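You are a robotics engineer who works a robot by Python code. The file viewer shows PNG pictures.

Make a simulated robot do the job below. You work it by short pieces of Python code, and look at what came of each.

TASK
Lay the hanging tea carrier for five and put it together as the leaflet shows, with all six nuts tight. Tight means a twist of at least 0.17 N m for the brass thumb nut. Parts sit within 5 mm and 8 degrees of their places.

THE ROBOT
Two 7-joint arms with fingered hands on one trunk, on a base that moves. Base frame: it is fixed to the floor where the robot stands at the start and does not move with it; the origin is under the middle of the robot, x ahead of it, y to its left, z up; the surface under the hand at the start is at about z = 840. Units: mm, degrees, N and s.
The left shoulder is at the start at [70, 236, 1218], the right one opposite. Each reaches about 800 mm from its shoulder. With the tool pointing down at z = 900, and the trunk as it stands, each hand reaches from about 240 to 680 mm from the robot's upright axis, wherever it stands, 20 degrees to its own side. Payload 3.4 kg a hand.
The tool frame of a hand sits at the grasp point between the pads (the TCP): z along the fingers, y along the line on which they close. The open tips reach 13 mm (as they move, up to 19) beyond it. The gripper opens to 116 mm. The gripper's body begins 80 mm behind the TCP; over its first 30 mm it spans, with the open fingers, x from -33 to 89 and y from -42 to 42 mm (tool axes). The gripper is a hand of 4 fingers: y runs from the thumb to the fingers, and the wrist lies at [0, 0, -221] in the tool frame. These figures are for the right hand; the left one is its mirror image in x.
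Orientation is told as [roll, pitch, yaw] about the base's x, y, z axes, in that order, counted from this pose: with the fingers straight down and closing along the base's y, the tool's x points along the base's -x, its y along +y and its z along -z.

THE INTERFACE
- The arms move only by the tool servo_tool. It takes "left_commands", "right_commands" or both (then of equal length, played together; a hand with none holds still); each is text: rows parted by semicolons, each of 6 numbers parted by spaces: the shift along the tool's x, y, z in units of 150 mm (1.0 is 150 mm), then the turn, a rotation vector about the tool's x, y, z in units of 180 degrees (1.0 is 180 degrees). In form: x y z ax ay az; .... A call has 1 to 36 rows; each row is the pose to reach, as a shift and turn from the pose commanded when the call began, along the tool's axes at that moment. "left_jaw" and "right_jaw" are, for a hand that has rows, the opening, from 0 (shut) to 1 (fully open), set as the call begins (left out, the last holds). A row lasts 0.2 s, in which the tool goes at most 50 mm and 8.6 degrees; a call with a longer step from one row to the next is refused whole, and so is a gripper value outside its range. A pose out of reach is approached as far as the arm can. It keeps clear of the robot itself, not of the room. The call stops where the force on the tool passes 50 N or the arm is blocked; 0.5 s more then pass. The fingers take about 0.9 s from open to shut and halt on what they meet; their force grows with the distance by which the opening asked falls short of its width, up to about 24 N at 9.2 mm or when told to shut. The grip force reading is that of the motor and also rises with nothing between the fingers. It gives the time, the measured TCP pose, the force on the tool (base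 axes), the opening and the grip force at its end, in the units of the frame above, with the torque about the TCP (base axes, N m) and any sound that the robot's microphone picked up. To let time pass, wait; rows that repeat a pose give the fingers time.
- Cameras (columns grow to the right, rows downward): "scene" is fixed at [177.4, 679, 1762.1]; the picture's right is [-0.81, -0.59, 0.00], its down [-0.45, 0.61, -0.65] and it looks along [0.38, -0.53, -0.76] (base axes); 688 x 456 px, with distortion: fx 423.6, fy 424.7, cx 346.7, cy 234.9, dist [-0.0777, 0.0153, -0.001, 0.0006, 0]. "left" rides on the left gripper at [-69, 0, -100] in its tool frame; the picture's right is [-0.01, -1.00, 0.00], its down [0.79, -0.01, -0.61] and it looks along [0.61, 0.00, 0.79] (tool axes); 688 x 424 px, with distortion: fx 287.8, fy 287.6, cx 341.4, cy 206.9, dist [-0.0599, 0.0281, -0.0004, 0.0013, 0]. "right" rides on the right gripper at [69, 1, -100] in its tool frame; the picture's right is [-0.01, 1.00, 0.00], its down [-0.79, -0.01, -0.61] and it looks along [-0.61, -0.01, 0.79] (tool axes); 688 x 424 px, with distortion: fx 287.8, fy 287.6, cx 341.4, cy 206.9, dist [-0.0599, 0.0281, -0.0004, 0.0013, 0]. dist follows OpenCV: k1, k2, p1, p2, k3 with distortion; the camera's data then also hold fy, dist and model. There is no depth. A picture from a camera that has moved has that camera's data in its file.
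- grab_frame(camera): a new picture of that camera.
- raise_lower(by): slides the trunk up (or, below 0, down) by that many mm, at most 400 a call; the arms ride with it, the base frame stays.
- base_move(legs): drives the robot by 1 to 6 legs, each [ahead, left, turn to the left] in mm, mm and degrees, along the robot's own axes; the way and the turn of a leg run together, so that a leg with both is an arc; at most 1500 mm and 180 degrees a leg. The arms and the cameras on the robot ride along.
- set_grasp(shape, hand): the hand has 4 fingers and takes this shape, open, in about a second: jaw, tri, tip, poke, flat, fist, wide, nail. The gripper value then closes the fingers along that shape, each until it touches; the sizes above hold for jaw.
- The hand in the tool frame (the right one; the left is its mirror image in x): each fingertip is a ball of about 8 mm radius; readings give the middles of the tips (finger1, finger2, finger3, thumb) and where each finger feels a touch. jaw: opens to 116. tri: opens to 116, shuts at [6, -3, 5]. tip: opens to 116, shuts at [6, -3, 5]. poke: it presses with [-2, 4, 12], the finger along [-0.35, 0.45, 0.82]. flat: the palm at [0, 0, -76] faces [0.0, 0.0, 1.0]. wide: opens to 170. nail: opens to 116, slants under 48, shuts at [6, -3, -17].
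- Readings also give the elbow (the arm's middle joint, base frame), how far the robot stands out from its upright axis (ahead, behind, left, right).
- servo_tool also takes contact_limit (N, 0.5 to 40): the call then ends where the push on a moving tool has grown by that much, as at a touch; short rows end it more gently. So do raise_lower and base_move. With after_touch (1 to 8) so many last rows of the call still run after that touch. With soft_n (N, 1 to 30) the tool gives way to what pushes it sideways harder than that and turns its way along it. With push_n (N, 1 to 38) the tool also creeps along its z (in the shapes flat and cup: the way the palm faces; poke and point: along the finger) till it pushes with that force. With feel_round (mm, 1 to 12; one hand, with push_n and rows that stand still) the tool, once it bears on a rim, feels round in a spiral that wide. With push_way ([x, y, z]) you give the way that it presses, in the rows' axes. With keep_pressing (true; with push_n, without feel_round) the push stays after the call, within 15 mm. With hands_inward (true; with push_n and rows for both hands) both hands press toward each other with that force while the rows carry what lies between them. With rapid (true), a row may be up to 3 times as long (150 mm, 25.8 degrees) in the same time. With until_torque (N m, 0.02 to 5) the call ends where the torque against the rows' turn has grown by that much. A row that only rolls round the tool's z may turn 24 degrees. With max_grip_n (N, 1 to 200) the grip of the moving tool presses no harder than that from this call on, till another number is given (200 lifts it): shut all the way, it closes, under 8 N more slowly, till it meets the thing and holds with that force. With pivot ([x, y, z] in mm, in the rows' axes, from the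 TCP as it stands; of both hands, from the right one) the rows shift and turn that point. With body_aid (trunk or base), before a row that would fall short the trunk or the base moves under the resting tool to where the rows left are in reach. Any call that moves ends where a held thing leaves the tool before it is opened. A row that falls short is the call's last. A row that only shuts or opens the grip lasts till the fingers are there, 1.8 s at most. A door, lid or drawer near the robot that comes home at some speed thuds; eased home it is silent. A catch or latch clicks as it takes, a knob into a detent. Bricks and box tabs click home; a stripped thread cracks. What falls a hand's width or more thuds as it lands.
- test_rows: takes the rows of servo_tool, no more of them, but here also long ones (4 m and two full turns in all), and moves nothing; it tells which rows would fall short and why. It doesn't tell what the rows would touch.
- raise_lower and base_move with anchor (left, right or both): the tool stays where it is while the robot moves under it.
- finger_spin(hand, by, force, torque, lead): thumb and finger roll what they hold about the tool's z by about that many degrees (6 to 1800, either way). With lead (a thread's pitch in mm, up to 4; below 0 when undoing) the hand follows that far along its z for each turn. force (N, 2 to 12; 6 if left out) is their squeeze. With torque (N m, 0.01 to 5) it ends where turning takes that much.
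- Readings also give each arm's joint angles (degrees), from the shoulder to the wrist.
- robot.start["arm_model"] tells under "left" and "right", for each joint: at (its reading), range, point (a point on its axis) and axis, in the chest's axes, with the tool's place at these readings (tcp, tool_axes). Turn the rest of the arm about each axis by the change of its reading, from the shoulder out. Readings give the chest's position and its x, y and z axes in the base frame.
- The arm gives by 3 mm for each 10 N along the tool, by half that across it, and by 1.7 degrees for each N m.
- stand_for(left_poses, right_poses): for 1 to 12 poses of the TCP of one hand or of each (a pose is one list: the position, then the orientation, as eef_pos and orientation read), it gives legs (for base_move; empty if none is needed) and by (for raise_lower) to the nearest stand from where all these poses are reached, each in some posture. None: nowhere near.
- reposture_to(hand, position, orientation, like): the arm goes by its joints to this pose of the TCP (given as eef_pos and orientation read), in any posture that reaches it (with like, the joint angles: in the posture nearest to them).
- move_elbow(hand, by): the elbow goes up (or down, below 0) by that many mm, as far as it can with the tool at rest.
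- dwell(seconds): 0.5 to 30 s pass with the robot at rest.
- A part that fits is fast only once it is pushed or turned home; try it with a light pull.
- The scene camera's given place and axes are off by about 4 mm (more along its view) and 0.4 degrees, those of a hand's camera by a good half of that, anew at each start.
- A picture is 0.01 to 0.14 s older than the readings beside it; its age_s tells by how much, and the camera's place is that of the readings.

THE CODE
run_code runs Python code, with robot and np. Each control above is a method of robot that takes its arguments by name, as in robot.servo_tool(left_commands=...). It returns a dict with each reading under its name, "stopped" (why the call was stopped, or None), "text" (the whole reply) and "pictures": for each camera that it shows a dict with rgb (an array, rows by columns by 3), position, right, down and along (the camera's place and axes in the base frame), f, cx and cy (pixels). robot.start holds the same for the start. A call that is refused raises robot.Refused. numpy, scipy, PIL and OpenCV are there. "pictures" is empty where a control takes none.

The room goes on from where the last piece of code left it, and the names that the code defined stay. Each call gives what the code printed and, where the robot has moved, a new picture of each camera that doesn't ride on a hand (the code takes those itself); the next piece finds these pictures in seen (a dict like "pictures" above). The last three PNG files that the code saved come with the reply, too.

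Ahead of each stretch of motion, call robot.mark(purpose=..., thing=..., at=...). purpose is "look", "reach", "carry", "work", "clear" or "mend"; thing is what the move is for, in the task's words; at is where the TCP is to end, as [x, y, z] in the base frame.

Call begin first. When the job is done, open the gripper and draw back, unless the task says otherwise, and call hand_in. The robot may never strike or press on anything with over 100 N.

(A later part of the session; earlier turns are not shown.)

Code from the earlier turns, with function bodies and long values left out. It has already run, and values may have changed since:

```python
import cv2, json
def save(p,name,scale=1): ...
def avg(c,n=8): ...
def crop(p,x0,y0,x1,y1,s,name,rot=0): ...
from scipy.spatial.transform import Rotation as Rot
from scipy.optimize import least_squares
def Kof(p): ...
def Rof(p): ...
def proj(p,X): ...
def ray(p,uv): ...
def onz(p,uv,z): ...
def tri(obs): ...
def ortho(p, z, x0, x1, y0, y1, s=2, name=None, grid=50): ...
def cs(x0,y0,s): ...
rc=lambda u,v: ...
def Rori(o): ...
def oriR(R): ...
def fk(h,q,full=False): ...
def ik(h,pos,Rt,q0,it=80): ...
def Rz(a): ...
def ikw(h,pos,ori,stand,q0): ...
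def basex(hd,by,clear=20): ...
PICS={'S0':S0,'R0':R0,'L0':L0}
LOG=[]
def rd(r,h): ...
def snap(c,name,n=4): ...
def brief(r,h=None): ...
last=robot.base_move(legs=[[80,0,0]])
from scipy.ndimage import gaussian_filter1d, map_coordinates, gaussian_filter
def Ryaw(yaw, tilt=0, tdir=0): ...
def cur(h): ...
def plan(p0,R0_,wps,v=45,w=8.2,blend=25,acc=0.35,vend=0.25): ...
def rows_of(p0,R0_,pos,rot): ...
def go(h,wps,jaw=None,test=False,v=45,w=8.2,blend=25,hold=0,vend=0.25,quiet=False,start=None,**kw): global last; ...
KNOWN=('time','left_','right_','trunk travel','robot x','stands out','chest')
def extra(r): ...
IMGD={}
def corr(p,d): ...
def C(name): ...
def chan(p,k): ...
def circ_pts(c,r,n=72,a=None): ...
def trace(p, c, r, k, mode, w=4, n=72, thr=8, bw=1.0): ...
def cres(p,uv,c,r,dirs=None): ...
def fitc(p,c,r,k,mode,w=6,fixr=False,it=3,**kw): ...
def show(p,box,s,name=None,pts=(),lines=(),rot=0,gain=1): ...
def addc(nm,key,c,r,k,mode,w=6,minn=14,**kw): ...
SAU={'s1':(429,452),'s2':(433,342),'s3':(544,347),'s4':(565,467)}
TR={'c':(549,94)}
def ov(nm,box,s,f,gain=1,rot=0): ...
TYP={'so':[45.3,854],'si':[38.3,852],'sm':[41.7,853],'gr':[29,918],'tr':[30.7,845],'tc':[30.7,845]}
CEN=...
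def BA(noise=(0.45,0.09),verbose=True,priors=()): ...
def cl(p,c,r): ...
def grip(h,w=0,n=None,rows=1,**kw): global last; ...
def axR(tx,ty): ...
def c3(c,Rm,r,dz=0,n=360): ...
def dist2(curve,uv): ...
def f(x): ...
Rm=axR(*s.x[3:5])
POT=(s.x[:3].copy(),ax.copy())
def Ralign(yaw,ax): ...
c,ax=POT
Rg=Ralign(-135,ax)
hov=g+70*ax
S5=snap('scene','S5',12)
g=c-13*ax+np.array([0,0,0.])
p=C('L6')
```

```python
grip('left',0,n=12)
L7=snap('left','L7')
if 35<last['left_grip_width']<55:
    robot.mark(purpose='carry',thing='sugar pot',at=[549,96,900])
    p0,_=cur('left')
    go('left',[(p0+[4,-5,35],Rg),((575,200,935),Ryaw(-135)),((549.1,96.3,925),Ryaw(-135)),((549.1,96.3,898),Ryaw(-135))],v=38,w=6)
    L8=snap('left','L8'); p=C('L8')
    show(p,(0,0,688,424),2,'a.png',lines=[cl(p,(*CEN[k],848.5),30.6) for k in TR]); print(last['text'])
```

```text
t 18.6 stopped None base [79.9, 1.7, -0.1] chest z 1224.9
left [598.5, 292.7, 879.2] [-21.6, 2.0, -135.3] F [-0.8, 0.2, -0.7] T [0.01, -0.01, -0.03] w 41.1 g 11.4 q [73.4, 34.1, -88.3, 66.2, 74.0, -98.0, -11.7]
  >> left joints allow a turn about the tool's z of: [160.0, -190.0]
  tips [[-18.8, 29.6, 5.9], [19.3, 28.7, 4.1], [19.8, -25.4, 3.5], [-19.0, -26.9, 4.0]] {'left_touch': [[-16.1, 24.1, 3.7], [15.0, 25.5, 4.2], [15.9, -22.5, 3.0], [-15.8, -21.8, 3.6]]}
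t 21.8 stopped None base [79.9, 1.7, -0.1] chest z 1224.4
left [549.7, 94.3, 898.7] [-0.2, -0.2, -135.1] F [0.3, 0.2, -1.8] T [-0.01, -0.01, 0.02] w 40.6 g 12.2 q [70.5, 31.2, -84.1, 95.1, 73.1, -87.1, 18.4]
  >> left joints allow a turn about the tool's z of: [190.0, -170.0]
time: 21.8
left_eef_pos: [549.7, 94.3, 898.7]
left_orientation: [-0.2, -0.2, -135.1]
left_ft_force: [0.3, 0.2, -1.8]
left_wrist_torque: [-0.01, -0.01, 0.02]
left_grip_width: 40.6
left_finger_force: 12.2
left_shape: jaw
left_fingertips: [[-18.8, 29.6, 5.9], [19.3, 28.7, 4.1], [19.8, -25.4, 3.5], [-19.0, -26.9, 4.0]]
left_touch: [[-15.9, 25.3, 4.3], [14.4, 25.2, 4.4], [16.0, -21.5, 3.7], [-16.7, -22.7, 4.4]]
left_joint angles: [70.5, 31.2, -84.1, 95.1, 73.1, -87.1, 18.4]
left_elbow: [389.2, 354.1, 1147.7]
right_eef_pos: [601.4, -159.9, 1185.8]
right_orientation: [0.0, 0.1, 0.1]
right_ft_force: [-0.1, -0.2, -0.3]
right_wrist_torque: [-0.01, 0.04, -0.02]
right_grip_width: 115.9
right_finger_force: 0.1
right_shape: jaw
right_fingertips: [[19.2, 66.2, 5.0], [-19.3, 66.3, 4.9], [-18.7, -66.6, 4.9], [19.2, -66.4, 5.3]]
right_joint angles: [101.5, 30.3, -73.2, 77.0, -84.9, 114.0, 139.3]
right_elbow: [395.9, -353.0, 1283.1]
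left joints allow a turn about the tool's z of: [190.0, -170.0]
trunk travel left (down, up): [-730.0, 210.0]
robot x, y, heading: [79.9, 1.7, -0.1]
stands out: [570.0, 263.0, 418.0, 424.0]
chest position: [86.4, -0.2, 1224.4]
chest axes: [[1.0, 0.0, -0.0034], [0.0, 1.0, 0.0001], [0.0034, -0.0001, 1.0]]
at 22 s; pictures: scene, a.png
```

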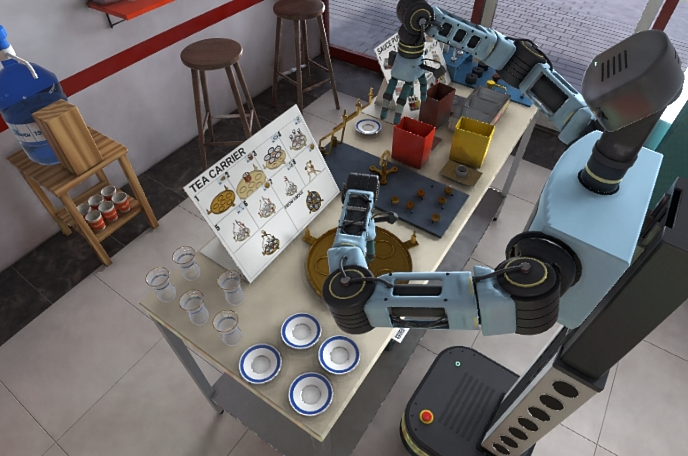

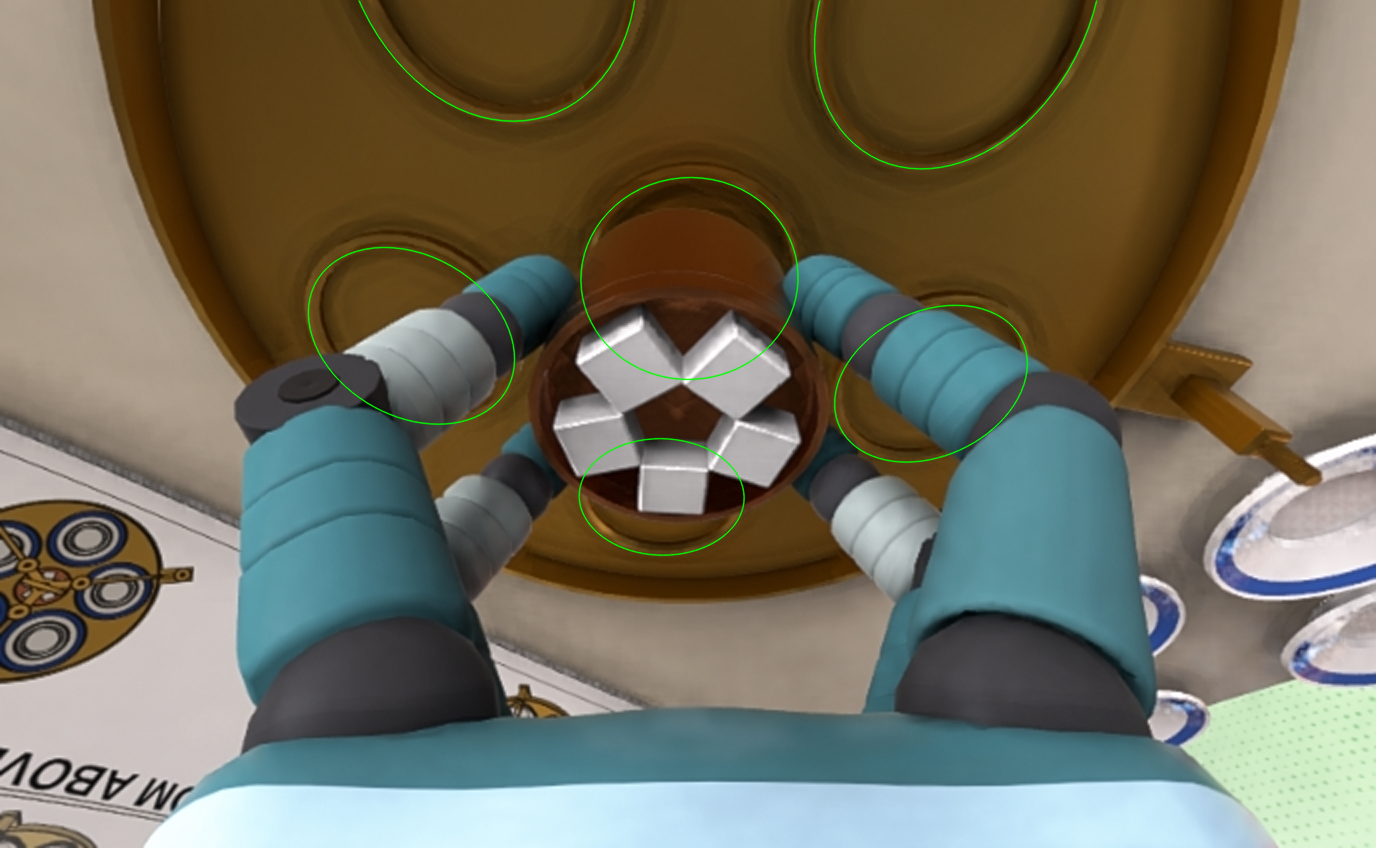

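```python
def fitc(p,c,r,k,mode,w=6,fixr=False,it=3,mask=None,**kw):
    c=np.array(c,float); c0=c.copy(); r0=r
    for i in range(it):
        uv=trace(p,c,r,k,mode,w=max(2,w/(1.6**i)),**kw)
        if mask is not None and len(uv): uv=uv[mask(uv)]
        if len(uv)<8: return c,r,uv,9
        f=lambda x:cres(p,uv,(x[0],x[1],c[2]),r if fixr else x[2])
        g=lambda x:np.r_[f(x),(x-[c0[0],c0[1],r0])/10]
        s=least_squares(g,[c[0],c[1],r],loss='soft_l1',f_scale=0.5,bounds=(np.r_[c0[:2],r0]-15,np.r_[c0[:2],r0]+15))
        s=least_squares(g,s.x,loss='cauchy',f_scale=0.5,bounds=(np.r_[c0[:2],r0]-15.1,np.r_[c0[:2],r0]+15.1)); c[:2]=s.x[:2]
        if not fixr: r=s.x[2]
    e=f(s.x); return c,r,uv[np.abs(e)<1.0],np.median(np.abs(e))
def nofinger(p,dil=4):
    f=p['flt']; m=((f[...,1]-f[...,0]>12)&(f[...,2]-f[...,1]<25)).astype(np.uint8)
    m=cv2.dilate(cv2.morphologyEx(m,cv2.MORPH_OPEN,np.ones((3,3))),np.ones((2*dil+1,2*dil+1)))
    return lambda uv:m[np.clip(uv[:,1].round().astype(int),0,423),np.clip(uv[:,0].round().astype(int),0,687)]==0
def addsau(nm,k,w=8,n=120,**kw):
    for t,mode in [('so','down'),('si','up')]:
        addc(nm,(t,k),(*CEN[k],TYP[t][1]),TYP[t][0],'blue',mode,w=w,thr=25,n=n,mask=nofinger(PICS[nm]),**kw)
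for nm,ks in [('L3','34'),('L4','34'),('L5','123'),('L6','123'),('L8','2')]:
    for k in ks: addsau(nm,'s'+k,fixr=True)
for nm,k in [('L5','g1'),('L5','g2')]: addc(nm,('gr',k),(*CEN[k],TYP['gr'][1]),28,'gold','ridge',w=6,thr=10,fixr=True)
def goldmask(p):
    f=gaussian_filter(p['flt'],(1,1,0)); m=((f[...,1]>0.6*f[...,0])&(f[...,2]<0.45*f[...,0])).astype(np.uint8); m=cv2.erode(m,np.ones((7,7)))
    return lambda uv:m[np.clip(uv[:,1].round().astype(int),0,423),np.clip(uv[:,0].round().astype(int),0,687)]>0
for k,o in [('r0',0),('r1',0),('r2',-3),('r4',-3),('r3',-4),('c',-2)]:
    addc('L8',('tc' if k=='c' else 'tr',k),(*(CEN[k]+o*.7),848.5),30.6,'gray','ridge',w=5,thr=2,bw=2.2,n=120,fixr=True,mask=goldmask(L8))
ov('L8',(100,0,600,310),3,'a.png',1.8); BA(verbose=('cal','typ','cen','img'))
```

```text
L3 ('so', 's3') [543.91 345.95 857.01] 45.12 47 0.21 
L3 ('si', 's3') [543.69 345.63 854.99] 38.12 47 0.07 
L3 ('so', 's4') [564.62 465.21 857.01] 45.12 28 0.11 
L3 ('si', 's4') [564.94 465.43 854.99] 38.12 56 0.11 
L4 ('so', 's3') [543.11 345.64 857.01] 45.12 48 0.17 
L4 ('si', 's3') [542.91 345.32 854.99] 38.12 48 0.08 
L4 ('so', 's4') [564.   464.63 857.01] 45.12 33 0.13 
L4 ('si', 's4') [564.21 464.85 854.99] 38.12 89 0.12 
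L5 ('so', 's1') [427.84 451.53 857.01] 45.12 51 0.39 
L5 ('si', 's1') [427.71 452.47 854.99] 38.12 94 0.17 
L5 ('so', 's2') [432.85 341.64 857.01] 45.12 43 0.09 
L5 ('si', 's2') [432.82 341.5  854.99] 38.12 39 0.12 
L5 ('so', 's3') [542.19 346.34 857.01] 45.12 72 0.18 
L5 ('si', 's3') [542.45 346.36 854.99] 38.12 83 0.08 
L6 ('so', 's1') [430.52 447.57 857.01] 45.12 16 0.16 
L6 ('si', 's1') [430.89 447.61 854.99] 38.12 67 0.32 
L6 ('so', 's2') [435.38 338.54 857.01] 45.12 44 0.09 
L6 ('si', 's2') [435.38 338.41 854.99] 38.12 42 0.06 
L6 ('so', 's3') [544.24 343.73 857.01] 45.12 50 0.11 
L6 ('si', 's3') [544.38 343.86 854.99] 38.12 65 0.24 
L8 ('so', 's2') [433.8  339.5  857.01] 45.12 47 0.07 
L8 ('si', 's2') [433.69 339.67 854.99] 38.12 44 0.07 
L5 ('gr', 'g1') [666.48 457.73 926.42] 28 67 0.17 
L5 ('gr', 'g2') [741.15 372.31 926.42] 28 46 0.14 
L8 ('tr', 'r0') [462.87  91.84 848.5 ] 30.6 53 0.28 
L8 ('tr', 'r1') [525.54  14.17 848.5 ] 30.6 43 0.16 
L8 ('tr', 'r2') [618.02  49.44 848.5 ] 30.6 38 0.33 
L8 ('tr', 'r4') [516.74 176.02 848.5 ] 30.6 41 0.31 
L8 ('tr', 'r3') [613.1  150.92 848.5 ] 30.6 38 0.35 
L8 ('tc', 'c') [548.41  94.53 848.5 ] 30.6 16 0.2 
('cal', 'left') [-1.04  1.36 -1.41  0.11  0.27  0.15] +- [0.29 0.65 0.82 0.04 0.06 0.08]
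('cal', 'right') [1.43 0.04 2.73 0.28 0.3  0.34] +- [1.31 1.48 1.63 0.18 0.17 0.15]
('cal', 'scene') [-0.23  1.66  1.43  0.29  0.45 -0.19] +- [1.87 2.05 1.66 0.11 0.1  0.09]
('img', 'L0') [-0.19 -0.11 -0.09  0.06 -0.02 -0.04] +- [0.38 0.39 0.33 0.07 0.06 0.05]
('img', 'L1') [ 0.11  0.18  0.14 -0.02  0.02  0.09] +- [0.38 0.38 0.33 0.06 0.05 0.04]
('img', 'L2') [ 0.96  0.06 -0.12 -0.05 -0.05  0.06] +- [0.31 0.28 0.24 0.05 0.05 0.04]
('img', 'L3') [-0.3  -0.86  0.33  0.03  0.16 -0.07] +- [0.28 0.24 0.29 0.06 0.06 0.05]
('img', 'L4') [-0.68 -0.19  0.18 -0.03  0.05 -0.06] +- [0.28 0.23 0.28 0.05 0.05 0.05]
('img', 'L5') [-0.45 -0.12  0.42  0.02 -0.06 -0.04] +- [0.32 0.25 0.23 0.05 0.04 0.04]
('img', 'L6') [ 0.6   0.78 -1.3   0.05 -0.04  0.08] +- [0.32 0.27 0.25 0.06 0.04 0.04]
('img', 'L8') [ 0.16  0.26 -0.28 -0.04  0.02  0.01] +- [0.37 0.35 0.29 0.07 0.06 0.05]
('img', 'R0') [ 0.1  -0.13  0.09  0.07  0.01  0.02] +- [0.42 0.43 0.43 0.08 0.07 0.08]
('img', 'R1') [-0.03  0.13 -0.02 -0.04  0.02  0.02] +- [0.42 0.43 0.43 0.08 0.07 0.08]
('typ', 'gr') [ 27.96 926.87] +- [0.06 1.  ]
('typ', 'si') [ 38.03 855.29] +- [0.05 1.  ]
('typ', 'sm') [ 41.5 855.9] +- [0.09 1.1 ]
('typ', 'so') [ 45.2 857.4] +- [0.06 1.  ]
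('typ', 'tc') [ 30.28 847.78] +- [0.12 1.13]
('typ', 'tr') [ 30.85 848.15] +- [0.08 1.07]
('cen', 'c') [548.63  96.32] +- [0.4  0.41]
('cen', 'g1') [666.44 453.88] +- [0.44 0.48]
('cen', 'g2') [740.48 370.09] +- [0.44 0.48]
('cen', 'g3') [770.4  462.91] +- [0.56 0.59]
('cen', 'g4') [889.16 468.34] +- [0.75 0.73]
('cen', 'g5') [889.18 385.84] +- [0.78 0.75]
('cen', 'r0') [462.93  92.37] +- [0.43 0.4 ]
('cen', 'r1') [525.94  14.02] +- [0.48 0.47]
('cen', 'r2') [619.42  49.48] +- [0.51 0.48]
('cen', 'r3') [614.57 150.74] +- [0.46 0.47]
('cen', 'r4') [517.56 176.82] +- [0.35 0.39]
('cen', 's1') [430.18 450.07] +- [0.46 0.44]
('cen', 's2') [434.58 340.17] +- [0.37 0.36]
('cen', 's3') [543.96 344.73] +- [0.32 0.32]
('cen', 's4') [565.26 463.75] +- [0.43 0.43]
rms 0.7
at 22 s; pictures: a.png
```

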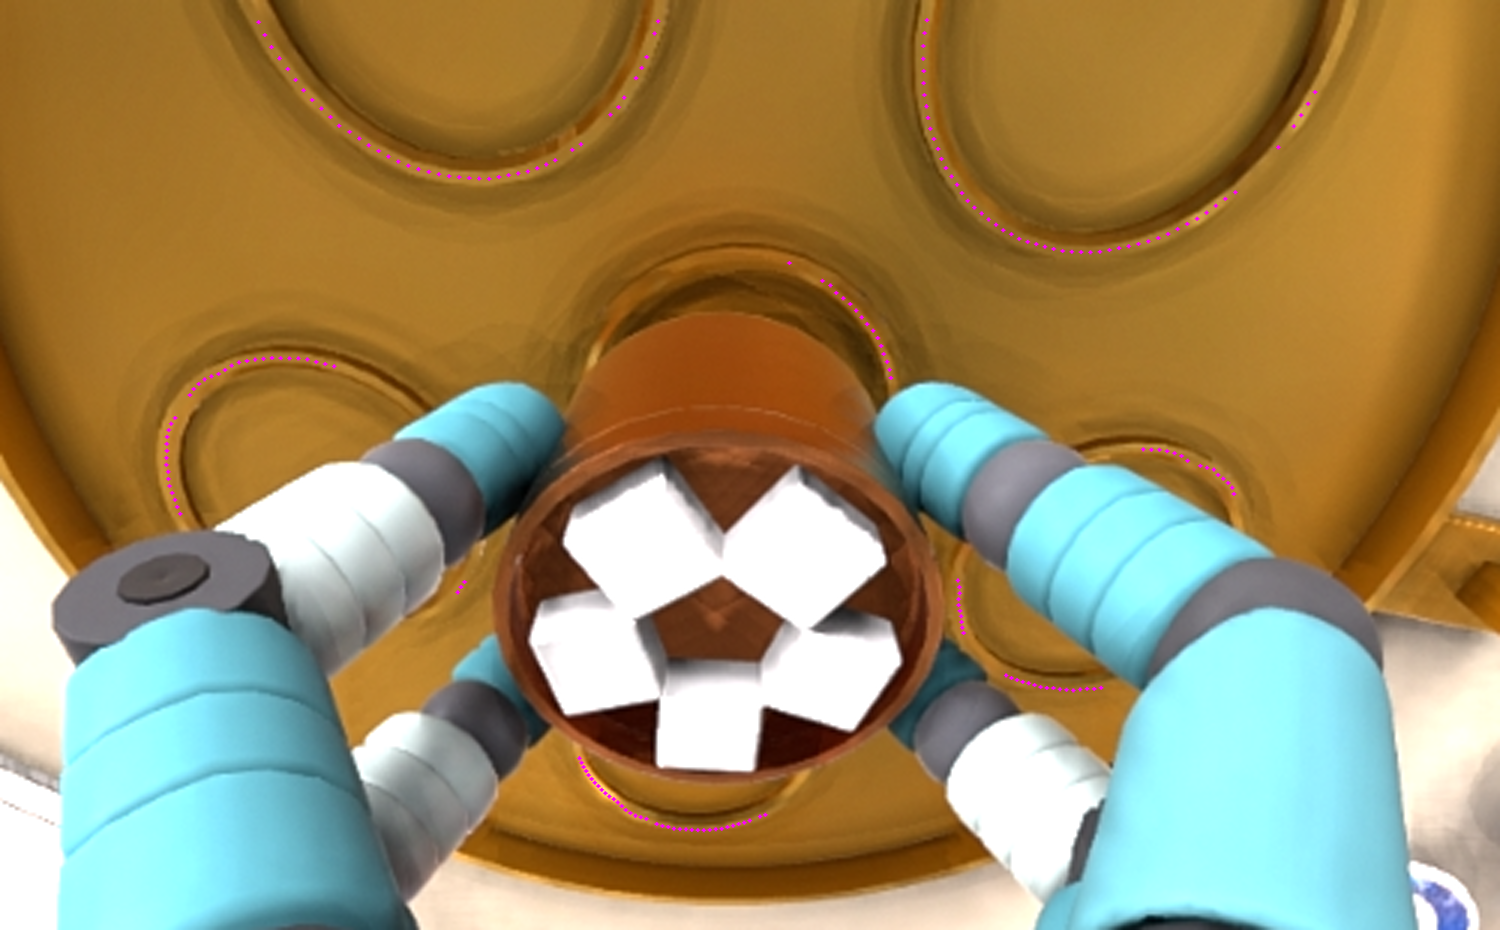

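```python
fa=cs(100,0,3); p=C('L8')
rim=np.array([fa(*u) for u in [(495,600),(510,670),(570,740),(715,783),(860,745),(925,675),(944,600),(520,520),(915,520)]])
base=np.array([fa(*u) for u in [(590,380),(640,335),(722,312),(800,333),(850,375)]])
def f(x):
    Rm=axR(*x[3:5])
    return np.r_[dist2(proj(p,c3(x[:3],Rm,28.5)),rim),dist2(proj(p,c3(x[:3],Rm,27.3,-x[5])),base),(x[5]-42)/2,x[3:5]/2]
s=least_squares(f,[549,95,911,0,0,42]); print(s.x,s.fun); Rm=axR(*s.x[3:5]); bc=s.x[:3]-s.x[5]*Rm[:,2]
print('base',bc,'tcp',cur('left')[0],'in tool',cur('left')[1].T@(bc-cur('left')[0]))
def trayfit():
    X=np.array([CEN['r%d'%i] for i in range(5)]+[CEN['c']])
    def m(x): 
        a=np.radians(x[3]+72*np.arange(5)); return np.vstack([x[:2]+x[2]*np.c_[np.cos(a),np.sin(a)],x[:2]])
    s=least_squares(lambda x:(m(x)-X).ravel(),[548,96,86,182]); return s.x,m(s.x)
TRAY,RING=trayfit(); print(TRAY,RING)
```

```text
[550.47  92.96 912.53   0.81   0.24  42.79] [-0.01  0.29  0.52 -0.54 -0.08 -0.16  0.49  0.03 -0.17 -1.   -0.15  0.97  0.11 -0.64  0.4   0.41  0.12]
base [550.29  93.57 869.74] tcp [549.7  94.3 898.7] in tool [ 0.    1.03 28.96]
[548.17  96.63  85.56 182.88] [[462.72  92.33]
 [525.85  14.03]
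 [619.83  49.87]
 [614.79 150.33]
 [517.68 176.57]
 [548.17  96.63]]
at 22 s; pictures: none, as the robot has not moved
```

```python
p0,_=cur('left'); d=np.r_[TRAY[:2]-bc[:2],0]; t=p0+d
robot.mark(purpose='carry',thing='sugar pot',at=[t[0],t[1],874.5])
go('left',[((t[0],t[1],885),Ryaw(-135)),((t[0],t[1],871),None)],v=5,blend=4,contact_limit=3)
L9=snap('left','L9'); p=C('L9')
show(p,(100,0,600,310),3,'a.png',gain=1.6,lines=[cl(p,(*q,848.1),30.7) for q in RING]);
```

```text
t 24.0 stopped stopped in row 8 (left hand): the force on the tool changed by as much as was asked; the commanded pose now lies on the row's line, as far along as the tool got base [79.8, 1.7, -0.1] chest z 1224.4
left [547.6, 98.2, 874.4] [0.4, 0.2, -135.2] F [-1.3, -0.3, -0.2] T [0.05, -0.04, 0.02] w 41.1 g 11.2 q [68.1, 31.6, -85.3, 94.8, 70.3, -84.3, 18.1]
  >> left joints allow a turn about the tool's z of: [190.0, -160.0]
  >> stopped in row 8 (left hand): the force on the tool changed by as much as was asked; the commanded pose now lies on the row's line, as far along as the tool got
at 24 s; pictures: scene, a.png
```

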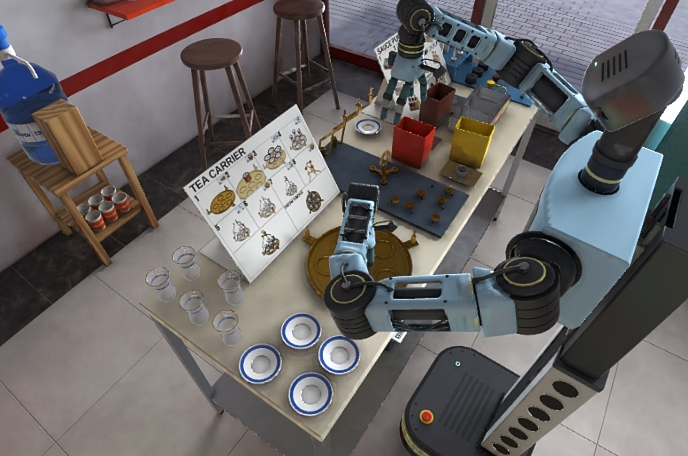

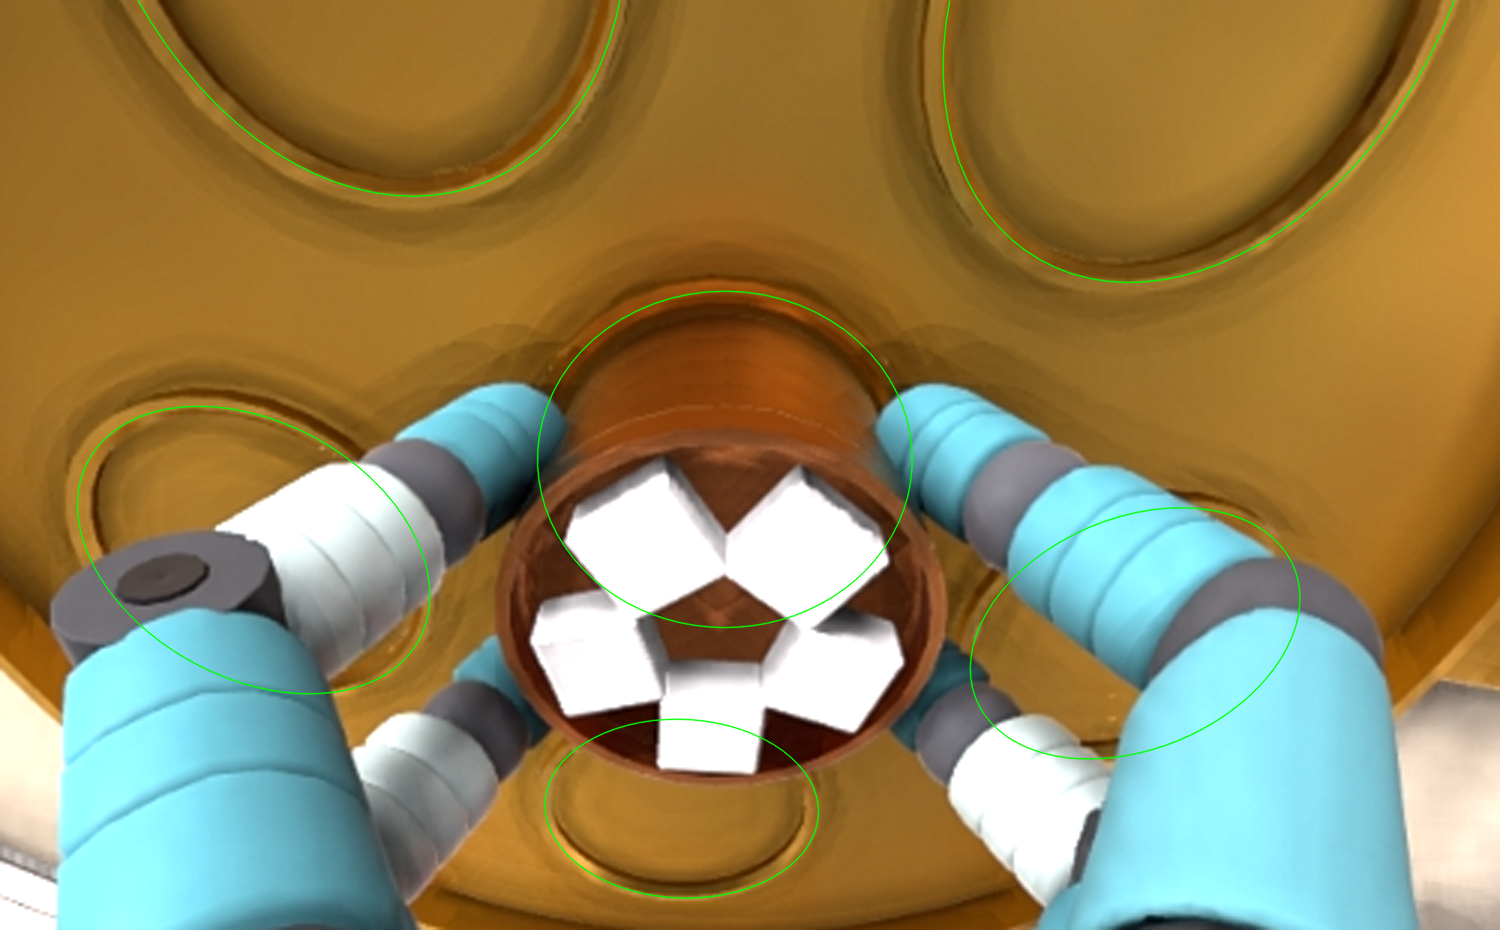

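```python
TYP['wo']=[146,858]
for nm in ['L0','L1','R0','R1','L8','S4','L5']:
    p=C(nm)
    for z in [852,858,864]:
        def far(uv,p=p):
            X=onz(p,uv,858); n=X[:,:2]-TRAY[:2]; return ((X[:,:2]-p['position'][:2])*n).sum(1)>0.15*np.linalg.norm(n,axis=1)*(p['position'][2]-858)
        cc,r,uv,e=fitc(p,(*TRAY[:2],z),146,'sat','down',w=10,thr=25,n=180,mask=far)
        if len(uv)>15:
            rr=np.hypot(*(onz(p,uv,z)[:,:2]-TRAY[:2]).T); print(nm,z,len(uv),np.median(rr).round(1),rr.std().round(2),end=' | ')
    print()
p=C('L8'); show(p,(0,0,688,320),2.2,'a.png',gain=1.5,lines=[cl(p,(*TRAY[:2],858),146),cl(p,(*TRAY[:2],845.5),141)])
p=C('L3'); show(p,(370,0,688,280),4.5,'b.png',lines=[cl(p,(*CEN[k],858.3),47.5) for k in ['s3','s4']]);
```

```text
L0 852 34 142.0 0.61 | L0 858 34 139.6 0.42 | L0 864 34 137.0 1.35 | 
L1 852 61 142.6 1.3 | L1 858 60 139.0 0.76 | L1 864 60 134.7 1.8 | 
R0 852 60 142.0 0.83 | R0 858 60 137.3 0.95 | R0 864 61 132.3 2.42 | 
R1 852 54 140.5 1.07 | R1 858 54 136.7 0.72 | R1 864 54 132.2 2.04 | 
L8 852 65 144.3 0.62 | L8 858 67 138.6 2.13 | 
S4 852 85 141.4 0.73 | S4 858 85 137.0 1.38 | S4 864 85 132.9 2.75 | 
L5 852 30 143.5 0.25 | L5 858 29 142.0 0.23 |
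at 24 s; pictures: a.png, b.png
```

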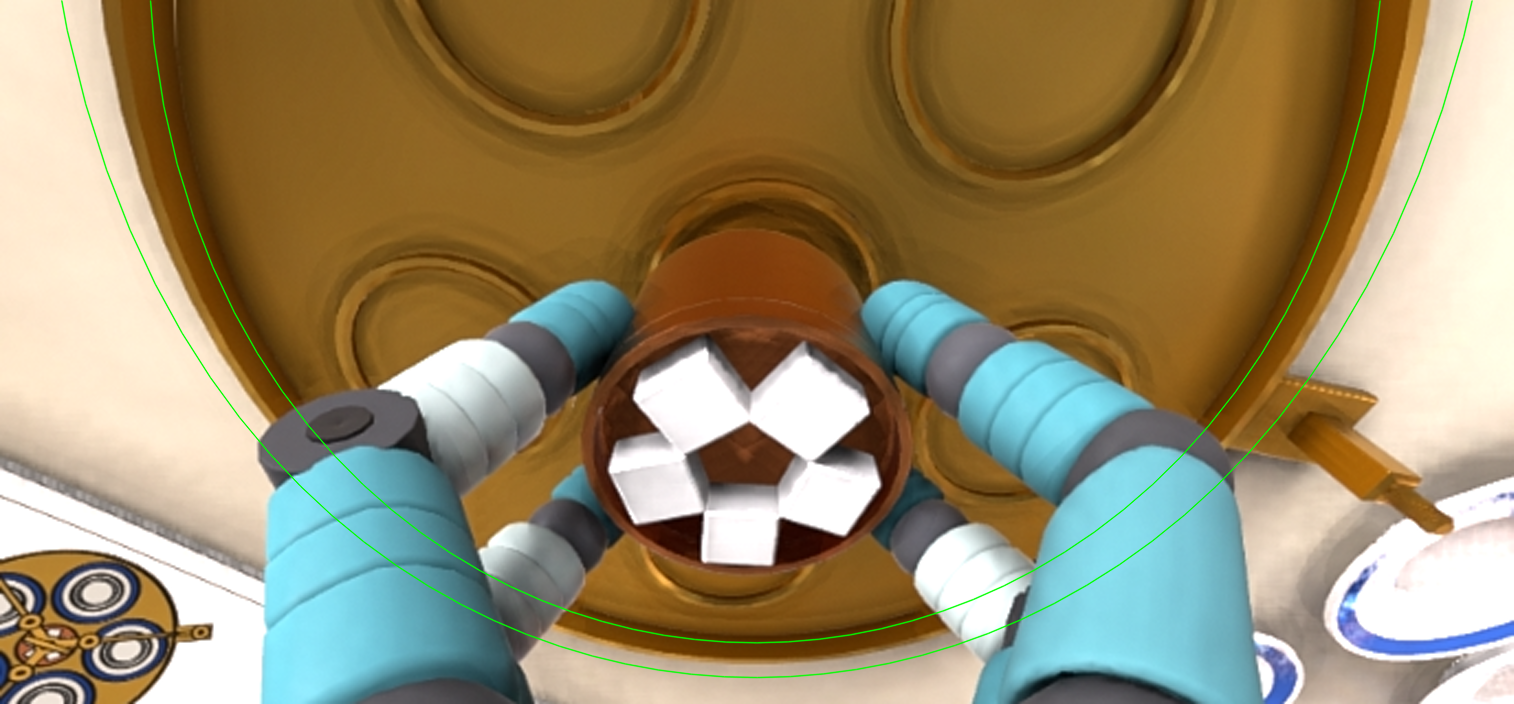

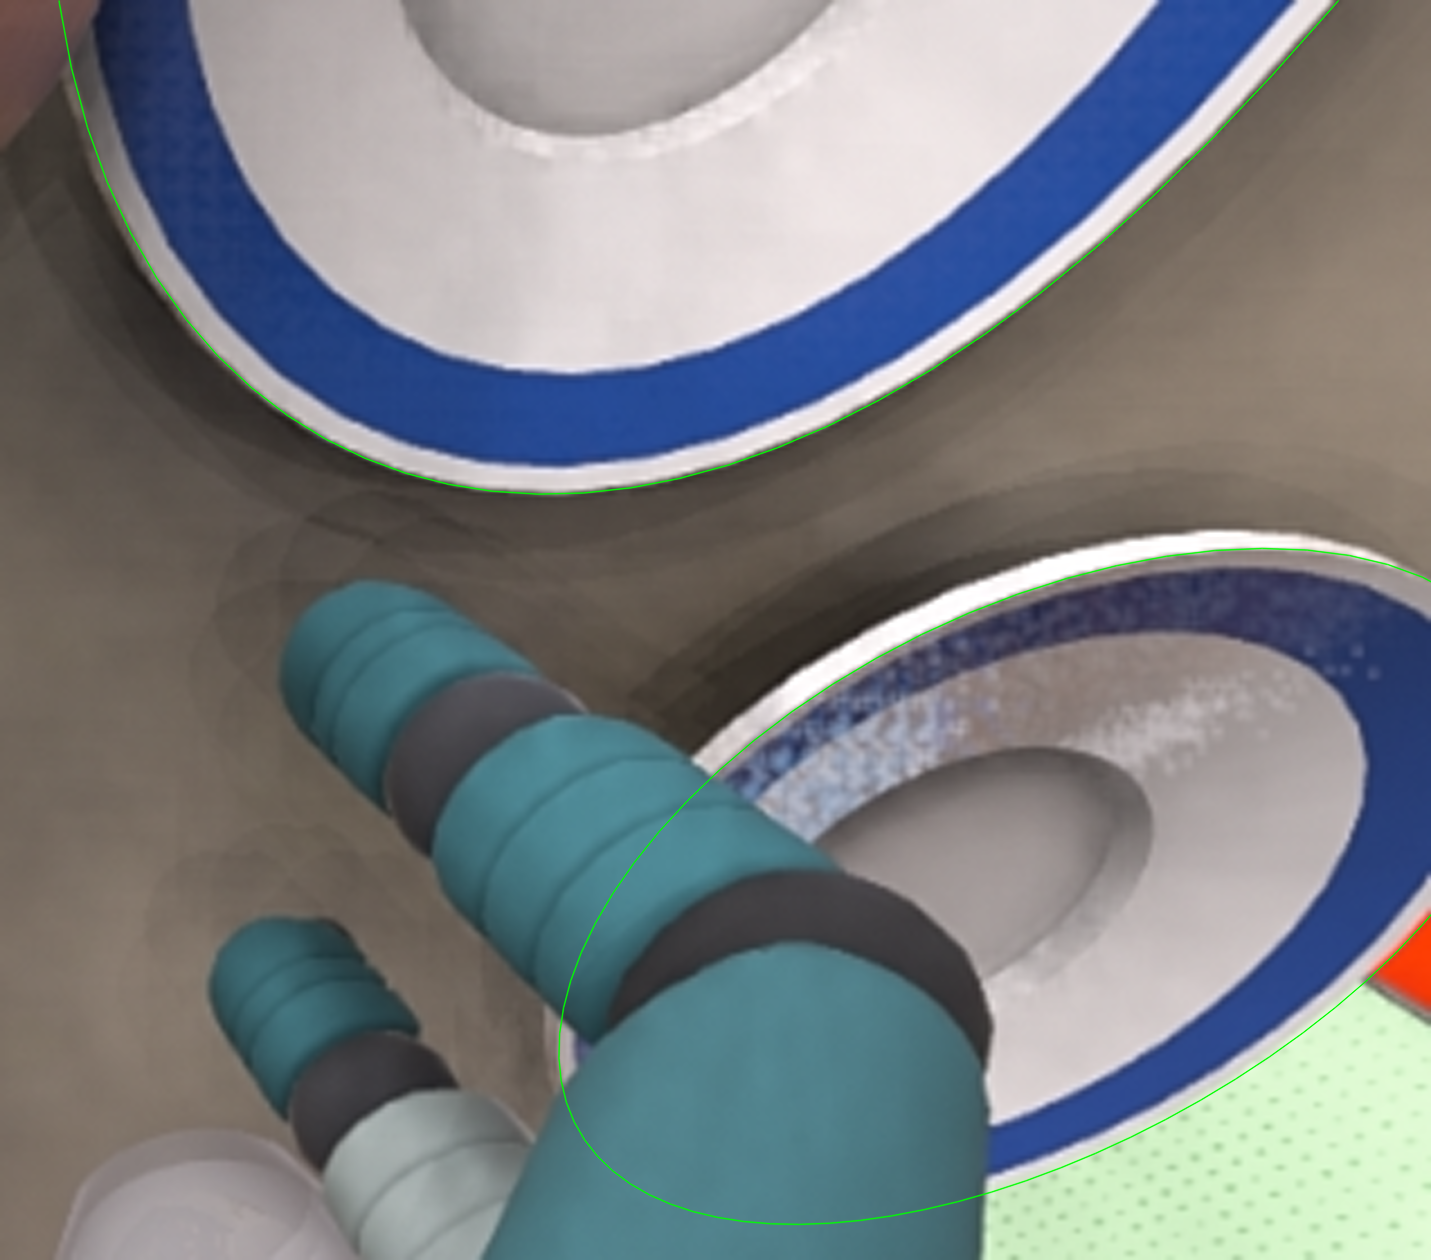

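```python
def go(h,wps,jaw=None,test=False,v=45,w=8.2,blend=25,hold=0,pre=0,vend=0.25,quiet=False,start=None,**kw):
    global last
    p0,R0_=cur(h) if start is None else start
    pos,rot=plan(p0,R0_,wps,v,w,blend,vend=vend)
    if hold: pos=np.vstack([pos]+[pos[-1:]]*hold); rot=np.concatenate([rot]+[rot[-1:]]*hold)
    if pre: pos=np.vstack([p0[None]]*pre+[pos]); rot=np.concatenate([R0_[None]]*pre+[rot])
    a={h+'_commands':rows_of(p0,R0_,pos,rot)}
    if test:
        print(len(pos),'rows',robot.test_rows(**a)['text']); return pos,rot
    if jaw is not None: a[h+'_jaw']=float(np.clip(jaw/116,0,1))
    last=robot.servo_tool(**a,**kw); LOG.append(last['text'])
    if not quiet: brief(last,h); extra(last)
    return last
def extra(r):
    for l in r['text'].split('\n'):
        if not l.startswith(KNOWN) and 'joints allow' not in l and not l.startswith('stopped in'): print('  >>',l)
p0,_=cur('left'); s3=CEN['s3']
robot.mark(purpose='clear',thing='sugar pot',at=[p0[0],p0[1],935])
grip('left',62)
robot.mark(purpose='reach',thing='saucer',at=[s3[0],s3[1],905])
go('left',[((p0[0],p0[1],940),None),((s3[0],s3[1]-20,940),Ryaw(-140)),((*s3,905),Ryaw(-140))],jaw=110)
L10=snap('left','L10'); p=C('L10')
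show(p,(0,0,688,424),2,'a.png',lines=[cl(p,(*CEN[k],857.4),45.2) for k in SAU]);
for k in ['s3','s4']: addsau('L10',k,fixr=True)
```

```text
t 25.1 stopped None base [79.9, 1.7, -0.1] chest z 1224.4
left [548.1, 98.2, 874.3] [0.4, 0.2, -135.2] F [-0.3, 0.3, 0.2] T [0.0, -0.01, -0.03] w 61.8 g 0.1 q [68.1, 31.6, -85.2, 94.6, 70.4, -84.3, 18.0]
  tips [[-19.2, 40.0, 5.2], [19.4, 39.1, 4.0], [19.2, -39.2, 4.5], [-19.3, -39.6, 3.8]] {}
t 28.4 stopped None base [79.9, 1.7, -0.1] chest z 1222.5
left [542.5, 342.2, 904.5] [-0.1, -0.1, -139.5] F [-0.5, 0.4, -0.4] T [-0.01, 0.0, 0.01] w 110.5 g 0.0 q [67.1, 68.0, -78.9, 100.4, 79.8, -81.5, -17.2]
L10 ('so', 's3') [543.38 344.08 857.4 ] 45.2 120 0.08 
L10 ('si', 's3') [543.4  344.12 855.29] 38.03 120 0.07 
L10 ('so', 's4') [564.88 463.09 857.4 ] 45.2 55 0.13 
L10 ('si', 's4') [564.84 462.78 855.29] 38.03 74 0.08
at 28 s; pictures: scene, a.png
```

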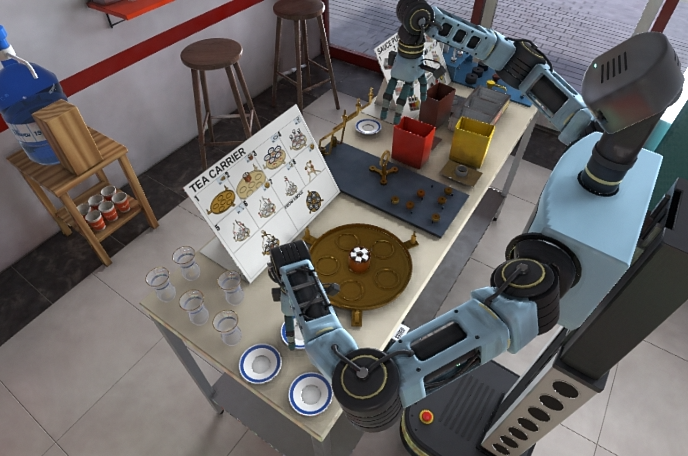

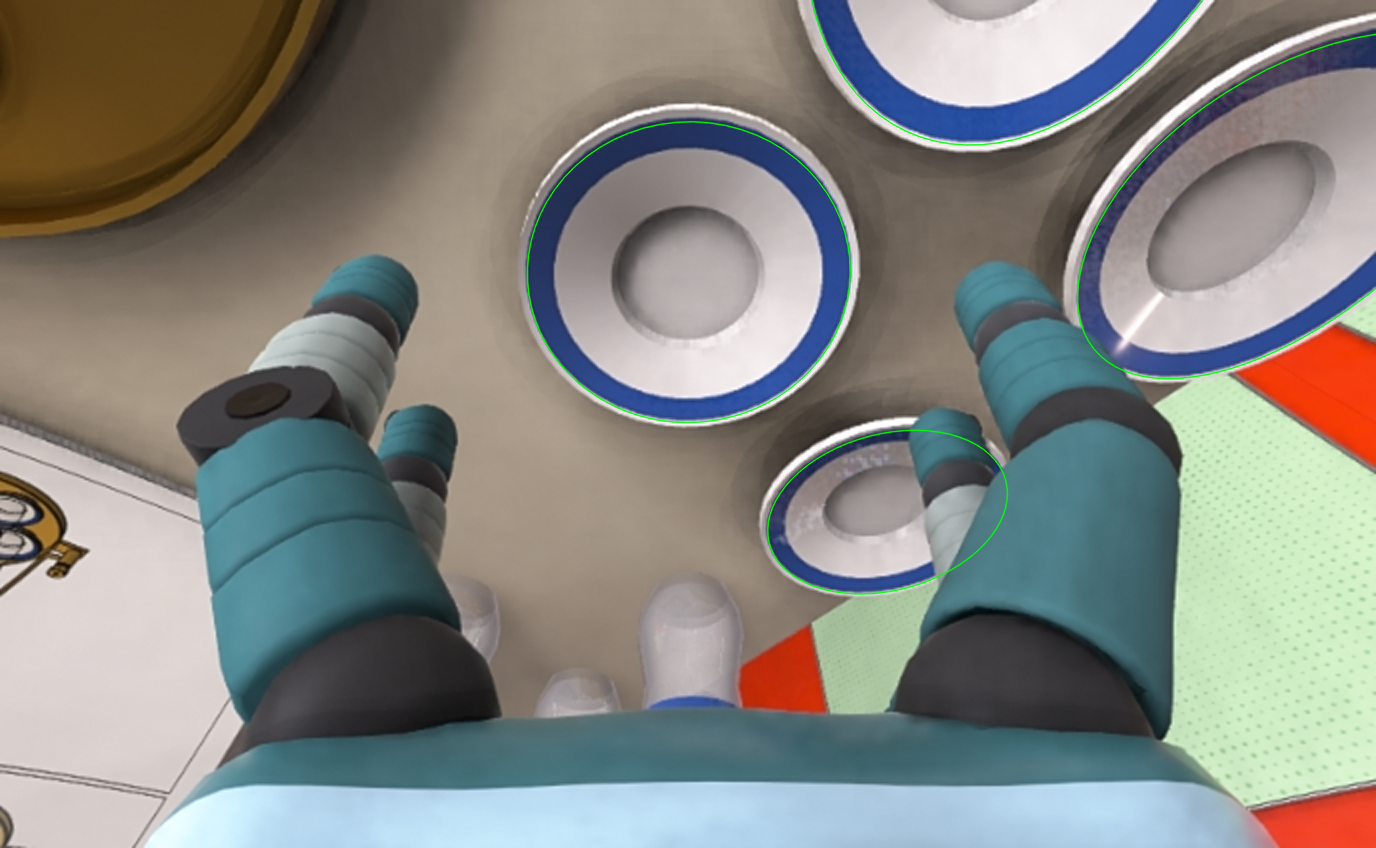

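```python
MOUNT={}
def mount():
    for h in ['left','right']:
        ps=[p for p in PICS.values() if p['cam']==h]
        t=np.mean([p['tcp'][1].T@(p['position']-p['tcp'][0]) for p in ps],0)
        M=Rot.from_matrix([Rof(p)@p['tcp'][1] for p in ps]).mean().as_matrix(); MOUNT[h]=(t,M)
mount(); print(MOUNT['left'][0],MOUNT['right'][0])
def TP(nm):
    # tool pose that goes with picture nm
    p=corr(PICS[nm],IMGD.get(nm,np.zeros(6))); t,M=MOUNT[p['cam']]; R=M.T@Rof(p); R=R.T
    return p['position']-R@t,R
def fuse(nm):
    p=PICS[nm]; t,M=MOUNT[p['cam']]; pt,Rt=p['tcp']
    Rc=Rot.from_matrix([Rof(p),M@Rt.T]).mean().as_matrix()
    p['position']=(p['position']+pt+Rt@t)/2; p['right'],p['down'],p['along']=Rc
CNT={'left':11,'right':5,'scene':6}
def look(h,n=4):
    nm=h[0].upper()+str(CNT[h]); CNT[h]+=1; snap(h,nm,n)
    if h!='scene':
        PICS[nm]['raw']={k:np.array(PICS[nm][k]) for k in ('position','right','down','along')}; fuse(nm)
    return nm
def sau_in(nm,guess,z=None,w=10):
    # 3D fit of a saucer from both band edges; returns centre of band's outer edge and axis
    p=C(nm); z=TYP['so'][1] if z is None else z; c=np.r_[guess[:2],z]; m=nofinger(PICS[nm])
    c1,r1,u1,e1=fitc(p,c,45.2,'blue','down',w=w,thr=25,n=120,mask=m)
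    c2,r2,u2,e2=fitc(p,c1-[0,0,2.1],38.03,'blue','up',w=w,thr=25,n=120,mask=m)
    if len(u1)<15 or len(u2)<15: return None,None
    def f(x):
        Rm=axR(*x[3:]); return np.r_[dist2(proj(p,c3(x[:3],Rm,45.2,n=180)),u1),dist2(proj(p,c3(x[:3],Rm,38.03,-2.1,n=180)),u2)]
    s=least_squares(f,np.r_[c1,0,0],loss='soft_l1',f_scale=0.4)
    print('  saucer',s.x,len(u1),len(u2),np.median(np.abs(s.fun)).round(2)); return s.x[:3],s.x[3:]
c,_=sau_in('L10',CEN['s3']); print(TP('L10')[0])
robot.mark(purpose='reach',thing='saucer',at=[c[0],c[1],860])
go('left',[((c[0],c[1],c[2]+2.8),Ryaw(-140))],start=TP('L10'),v=20)
nm=look('left'); c,_=sau_in(nm,c); tp,Rt=TP(nm); o=Rt.T@(c-tp); print('in tool',o)
save(PICS[nm],'a.png',1.5)
if np.hypot(*o[:2])<3 and abs(o[2]-2.8)<2.5:
    grip('left',0,n=8); nm=look('left'); c,tl=sau_in(nm,c); tp,Rt=TP(nm); o=Rt.T@(c-tp); print('in tool',o); save(PICS[nm],'b.png',1.5)
```

```text
[-69.07   1.19 -99.7 ] [  68.56   -0.36 -101.17]
  saucer [543.34 344.1  857.55  -0.28   0.05] 120 120 0.06
[542.66 342.7  905.13]
t 29.8 stopped None base [79.9, 1.7, -0.1] chest z 1222.0
left [543.3, 345.7, 862.3] [-0.1, 0.3, -140.2] F [0.0, 0.2, 0.9] T [0.01, 0.0, -0.01] w 110.5 g 0.1 q [65.1, 66.1, -83.4, 96.9, 77.5, -75.1, -18.2]
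  saucer [542.94 345.03 857.64  -0.01  -0.06] 120 120 0.09
in tool [-0.82  0.68  4.25]
t 31.7 stopped None base [79.9, 1.7, -0.1] chest z 1222.0
left [543.1, 346.0, 861.9] [-0.1, 0.3, -140.2] F [0.4, 0.4, -0.2] T [0.01, -0.01, -0.01] w 83.3 g 8.1 q [65.0, 66.1, -83.4, 96.9, 77.5, -75.0, -18.2]
  tips [[-18.8, 50.9, 5.8], [18.9, 49.6, 4.7], [18.2, -48.4, 5.8], [-19.1, -49.3, 4.9]] {'left_touch': [[-15.2, 46.1, 4.9], [17.7, 44.8, 3.9], [16.3, -42.7, 4.1], [-16.7, -43.8, 3.8]]}
  saucer [543.03 344.8  858.04  -0.06   0.34] 89 120 0.1
in tool [-0.96  1.23  3.46]
at 32 s; pictures: scene, a.png, b.png
```

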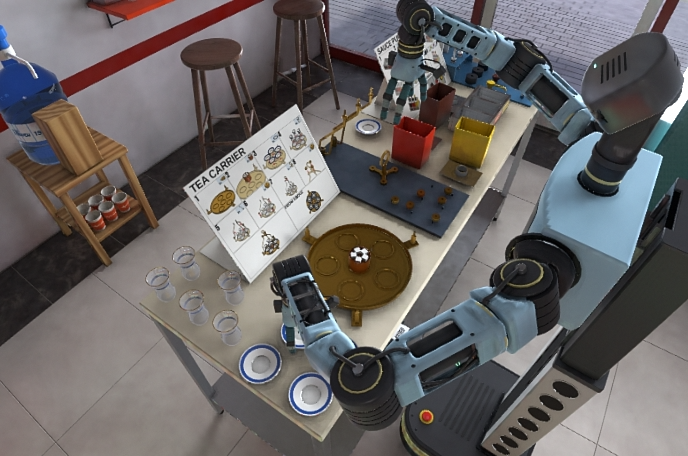

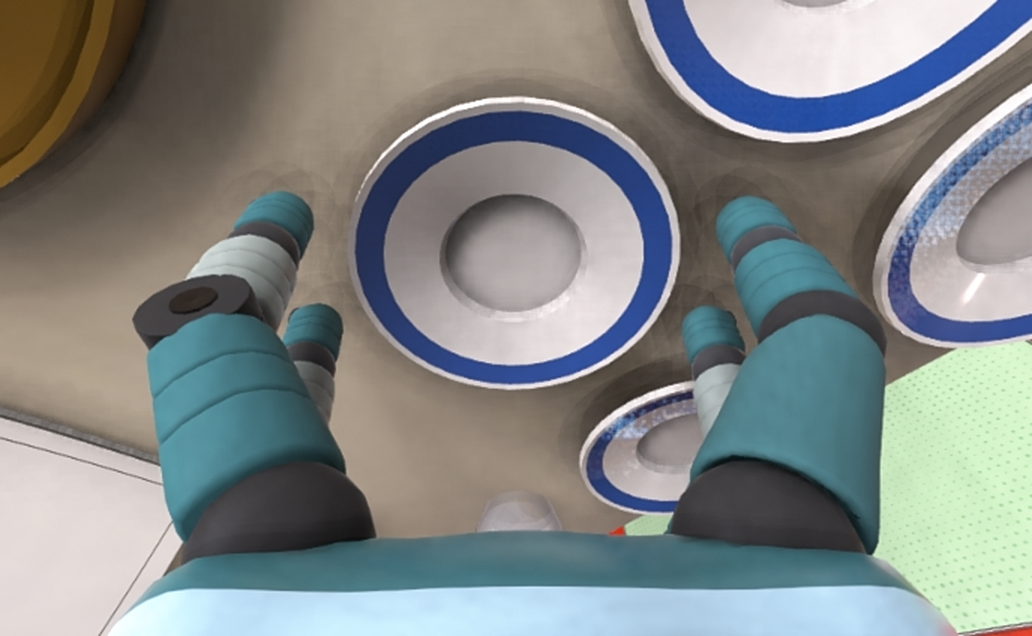

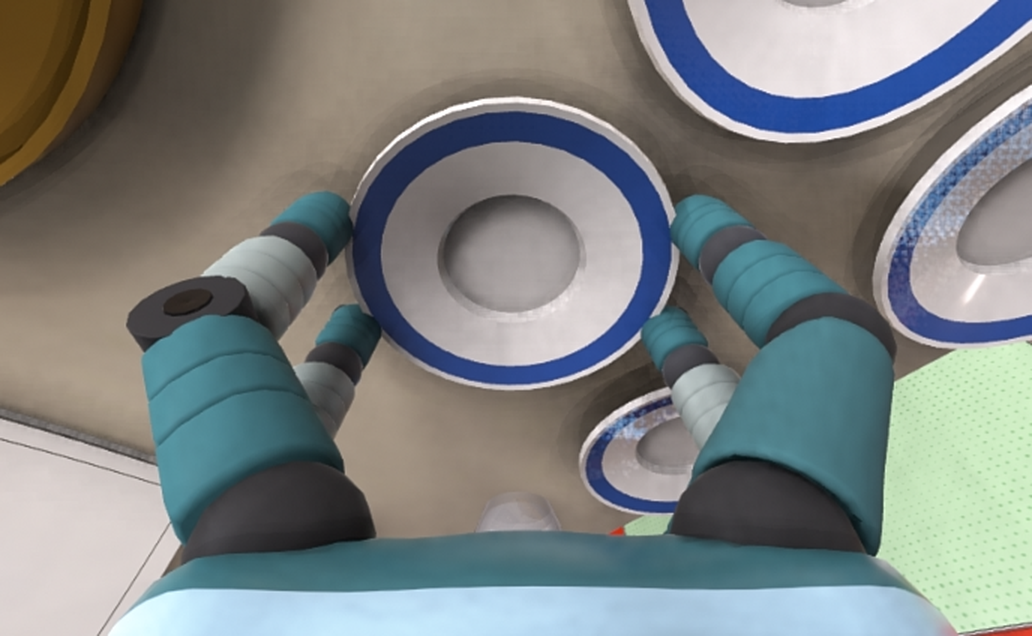

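```python
def place_sau(h,ring,yaw,via,o):
    Rp=Ryaw(yaw); t=np.r_[RING[ring],860.5]-Rp@o
    robot.mark(purpose='carry',thing='saucer',at=t.tolist())
    p0,R0_=cur(h)
    go(h,[(p0+[0,0,45],R0_)]+via+[(np.r_[t[:2],912],Rp),(t+[0,0,12],Rp)],v=42,w=7.5)
    nm=look(h); c,tl=sau_in(nm,t,z=872.5); tp,Rt=TP(nm); print('in tool',Rt.T@(c-tp),'off',c[:2]-RING[ring])
    return nm,c
def lower_sau(h,ring,nm,c):
    tp,Rt=TP(nm); t=tp+np.r_[RING[ring]-c[:2],860.5-c[2]]
    go(h,[(t+[0,0,5],Rt),(t-[0,0,3],Rt)],v=4,blend=2,start=(tp,Rt),contact_limit=2.5)
    nm=look(h); c,tl=sau_in(nm,t,z=860.5); print('off',c[:2]-RING[ring]); return nm,c
def ovr(nm,f,s=2):
    p=C(nm); show(p,(0,0,688,424),s,f,gain=1.2,lines=[cl(p,(*q,848.1),30.7) for q in RING])
nm,c=place_sau('left',3,-141,[],o); ovr(nm,'a.png')
if np.linalg.norm(c[:2]-RING[3])<4:
    nm,c=lower_sau('left',3,nm,c); ovr(nm,'b.png')
```

```text
t 34.7 stopped None base [79.9, 1.7, -0.1] chest z 1222.2
left [618.0, 151.2, 877.0] [-0.2, -0.2, -141.0] F [0.5, 0.1, -1.3] T [0.0, 0.03, -0.01] w 84.2 g 8.0 q [69.9, 30.8, -82.3, 77.6, 73.8, -83.6, -4.4]
  saucer [617.5  150.16 873.3   -0.24   0.34] 91 120 0.1
in tool [-0.92  1.32  3.42] off [ 2.71 -0.17]
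t 36.5 stopped stopped in row 7 (left hand): the force on the tool changed by as much as was asked; the commanded pose now lies on the row's line, as far along as the tool got base [79.9, 1.7, -0.1] chest z 1222.1
left [614.2, 151.6, 864.6] [-0.2, -0.1, -141.0] F [0.6, -0.7, -1.2] T [-0.02, -0.04, 0.01] w 84.5 g 8.2 q [68.7, 30.9, -82.6, 77.8, 72.9, -82.5, -4.1]
  saucer [614.02 150.35 861.31  -0.17   0.08] 90 120 0.11
off [-0.76  0.02]
at 37 s; pictures: scene, a.png, b.png
```

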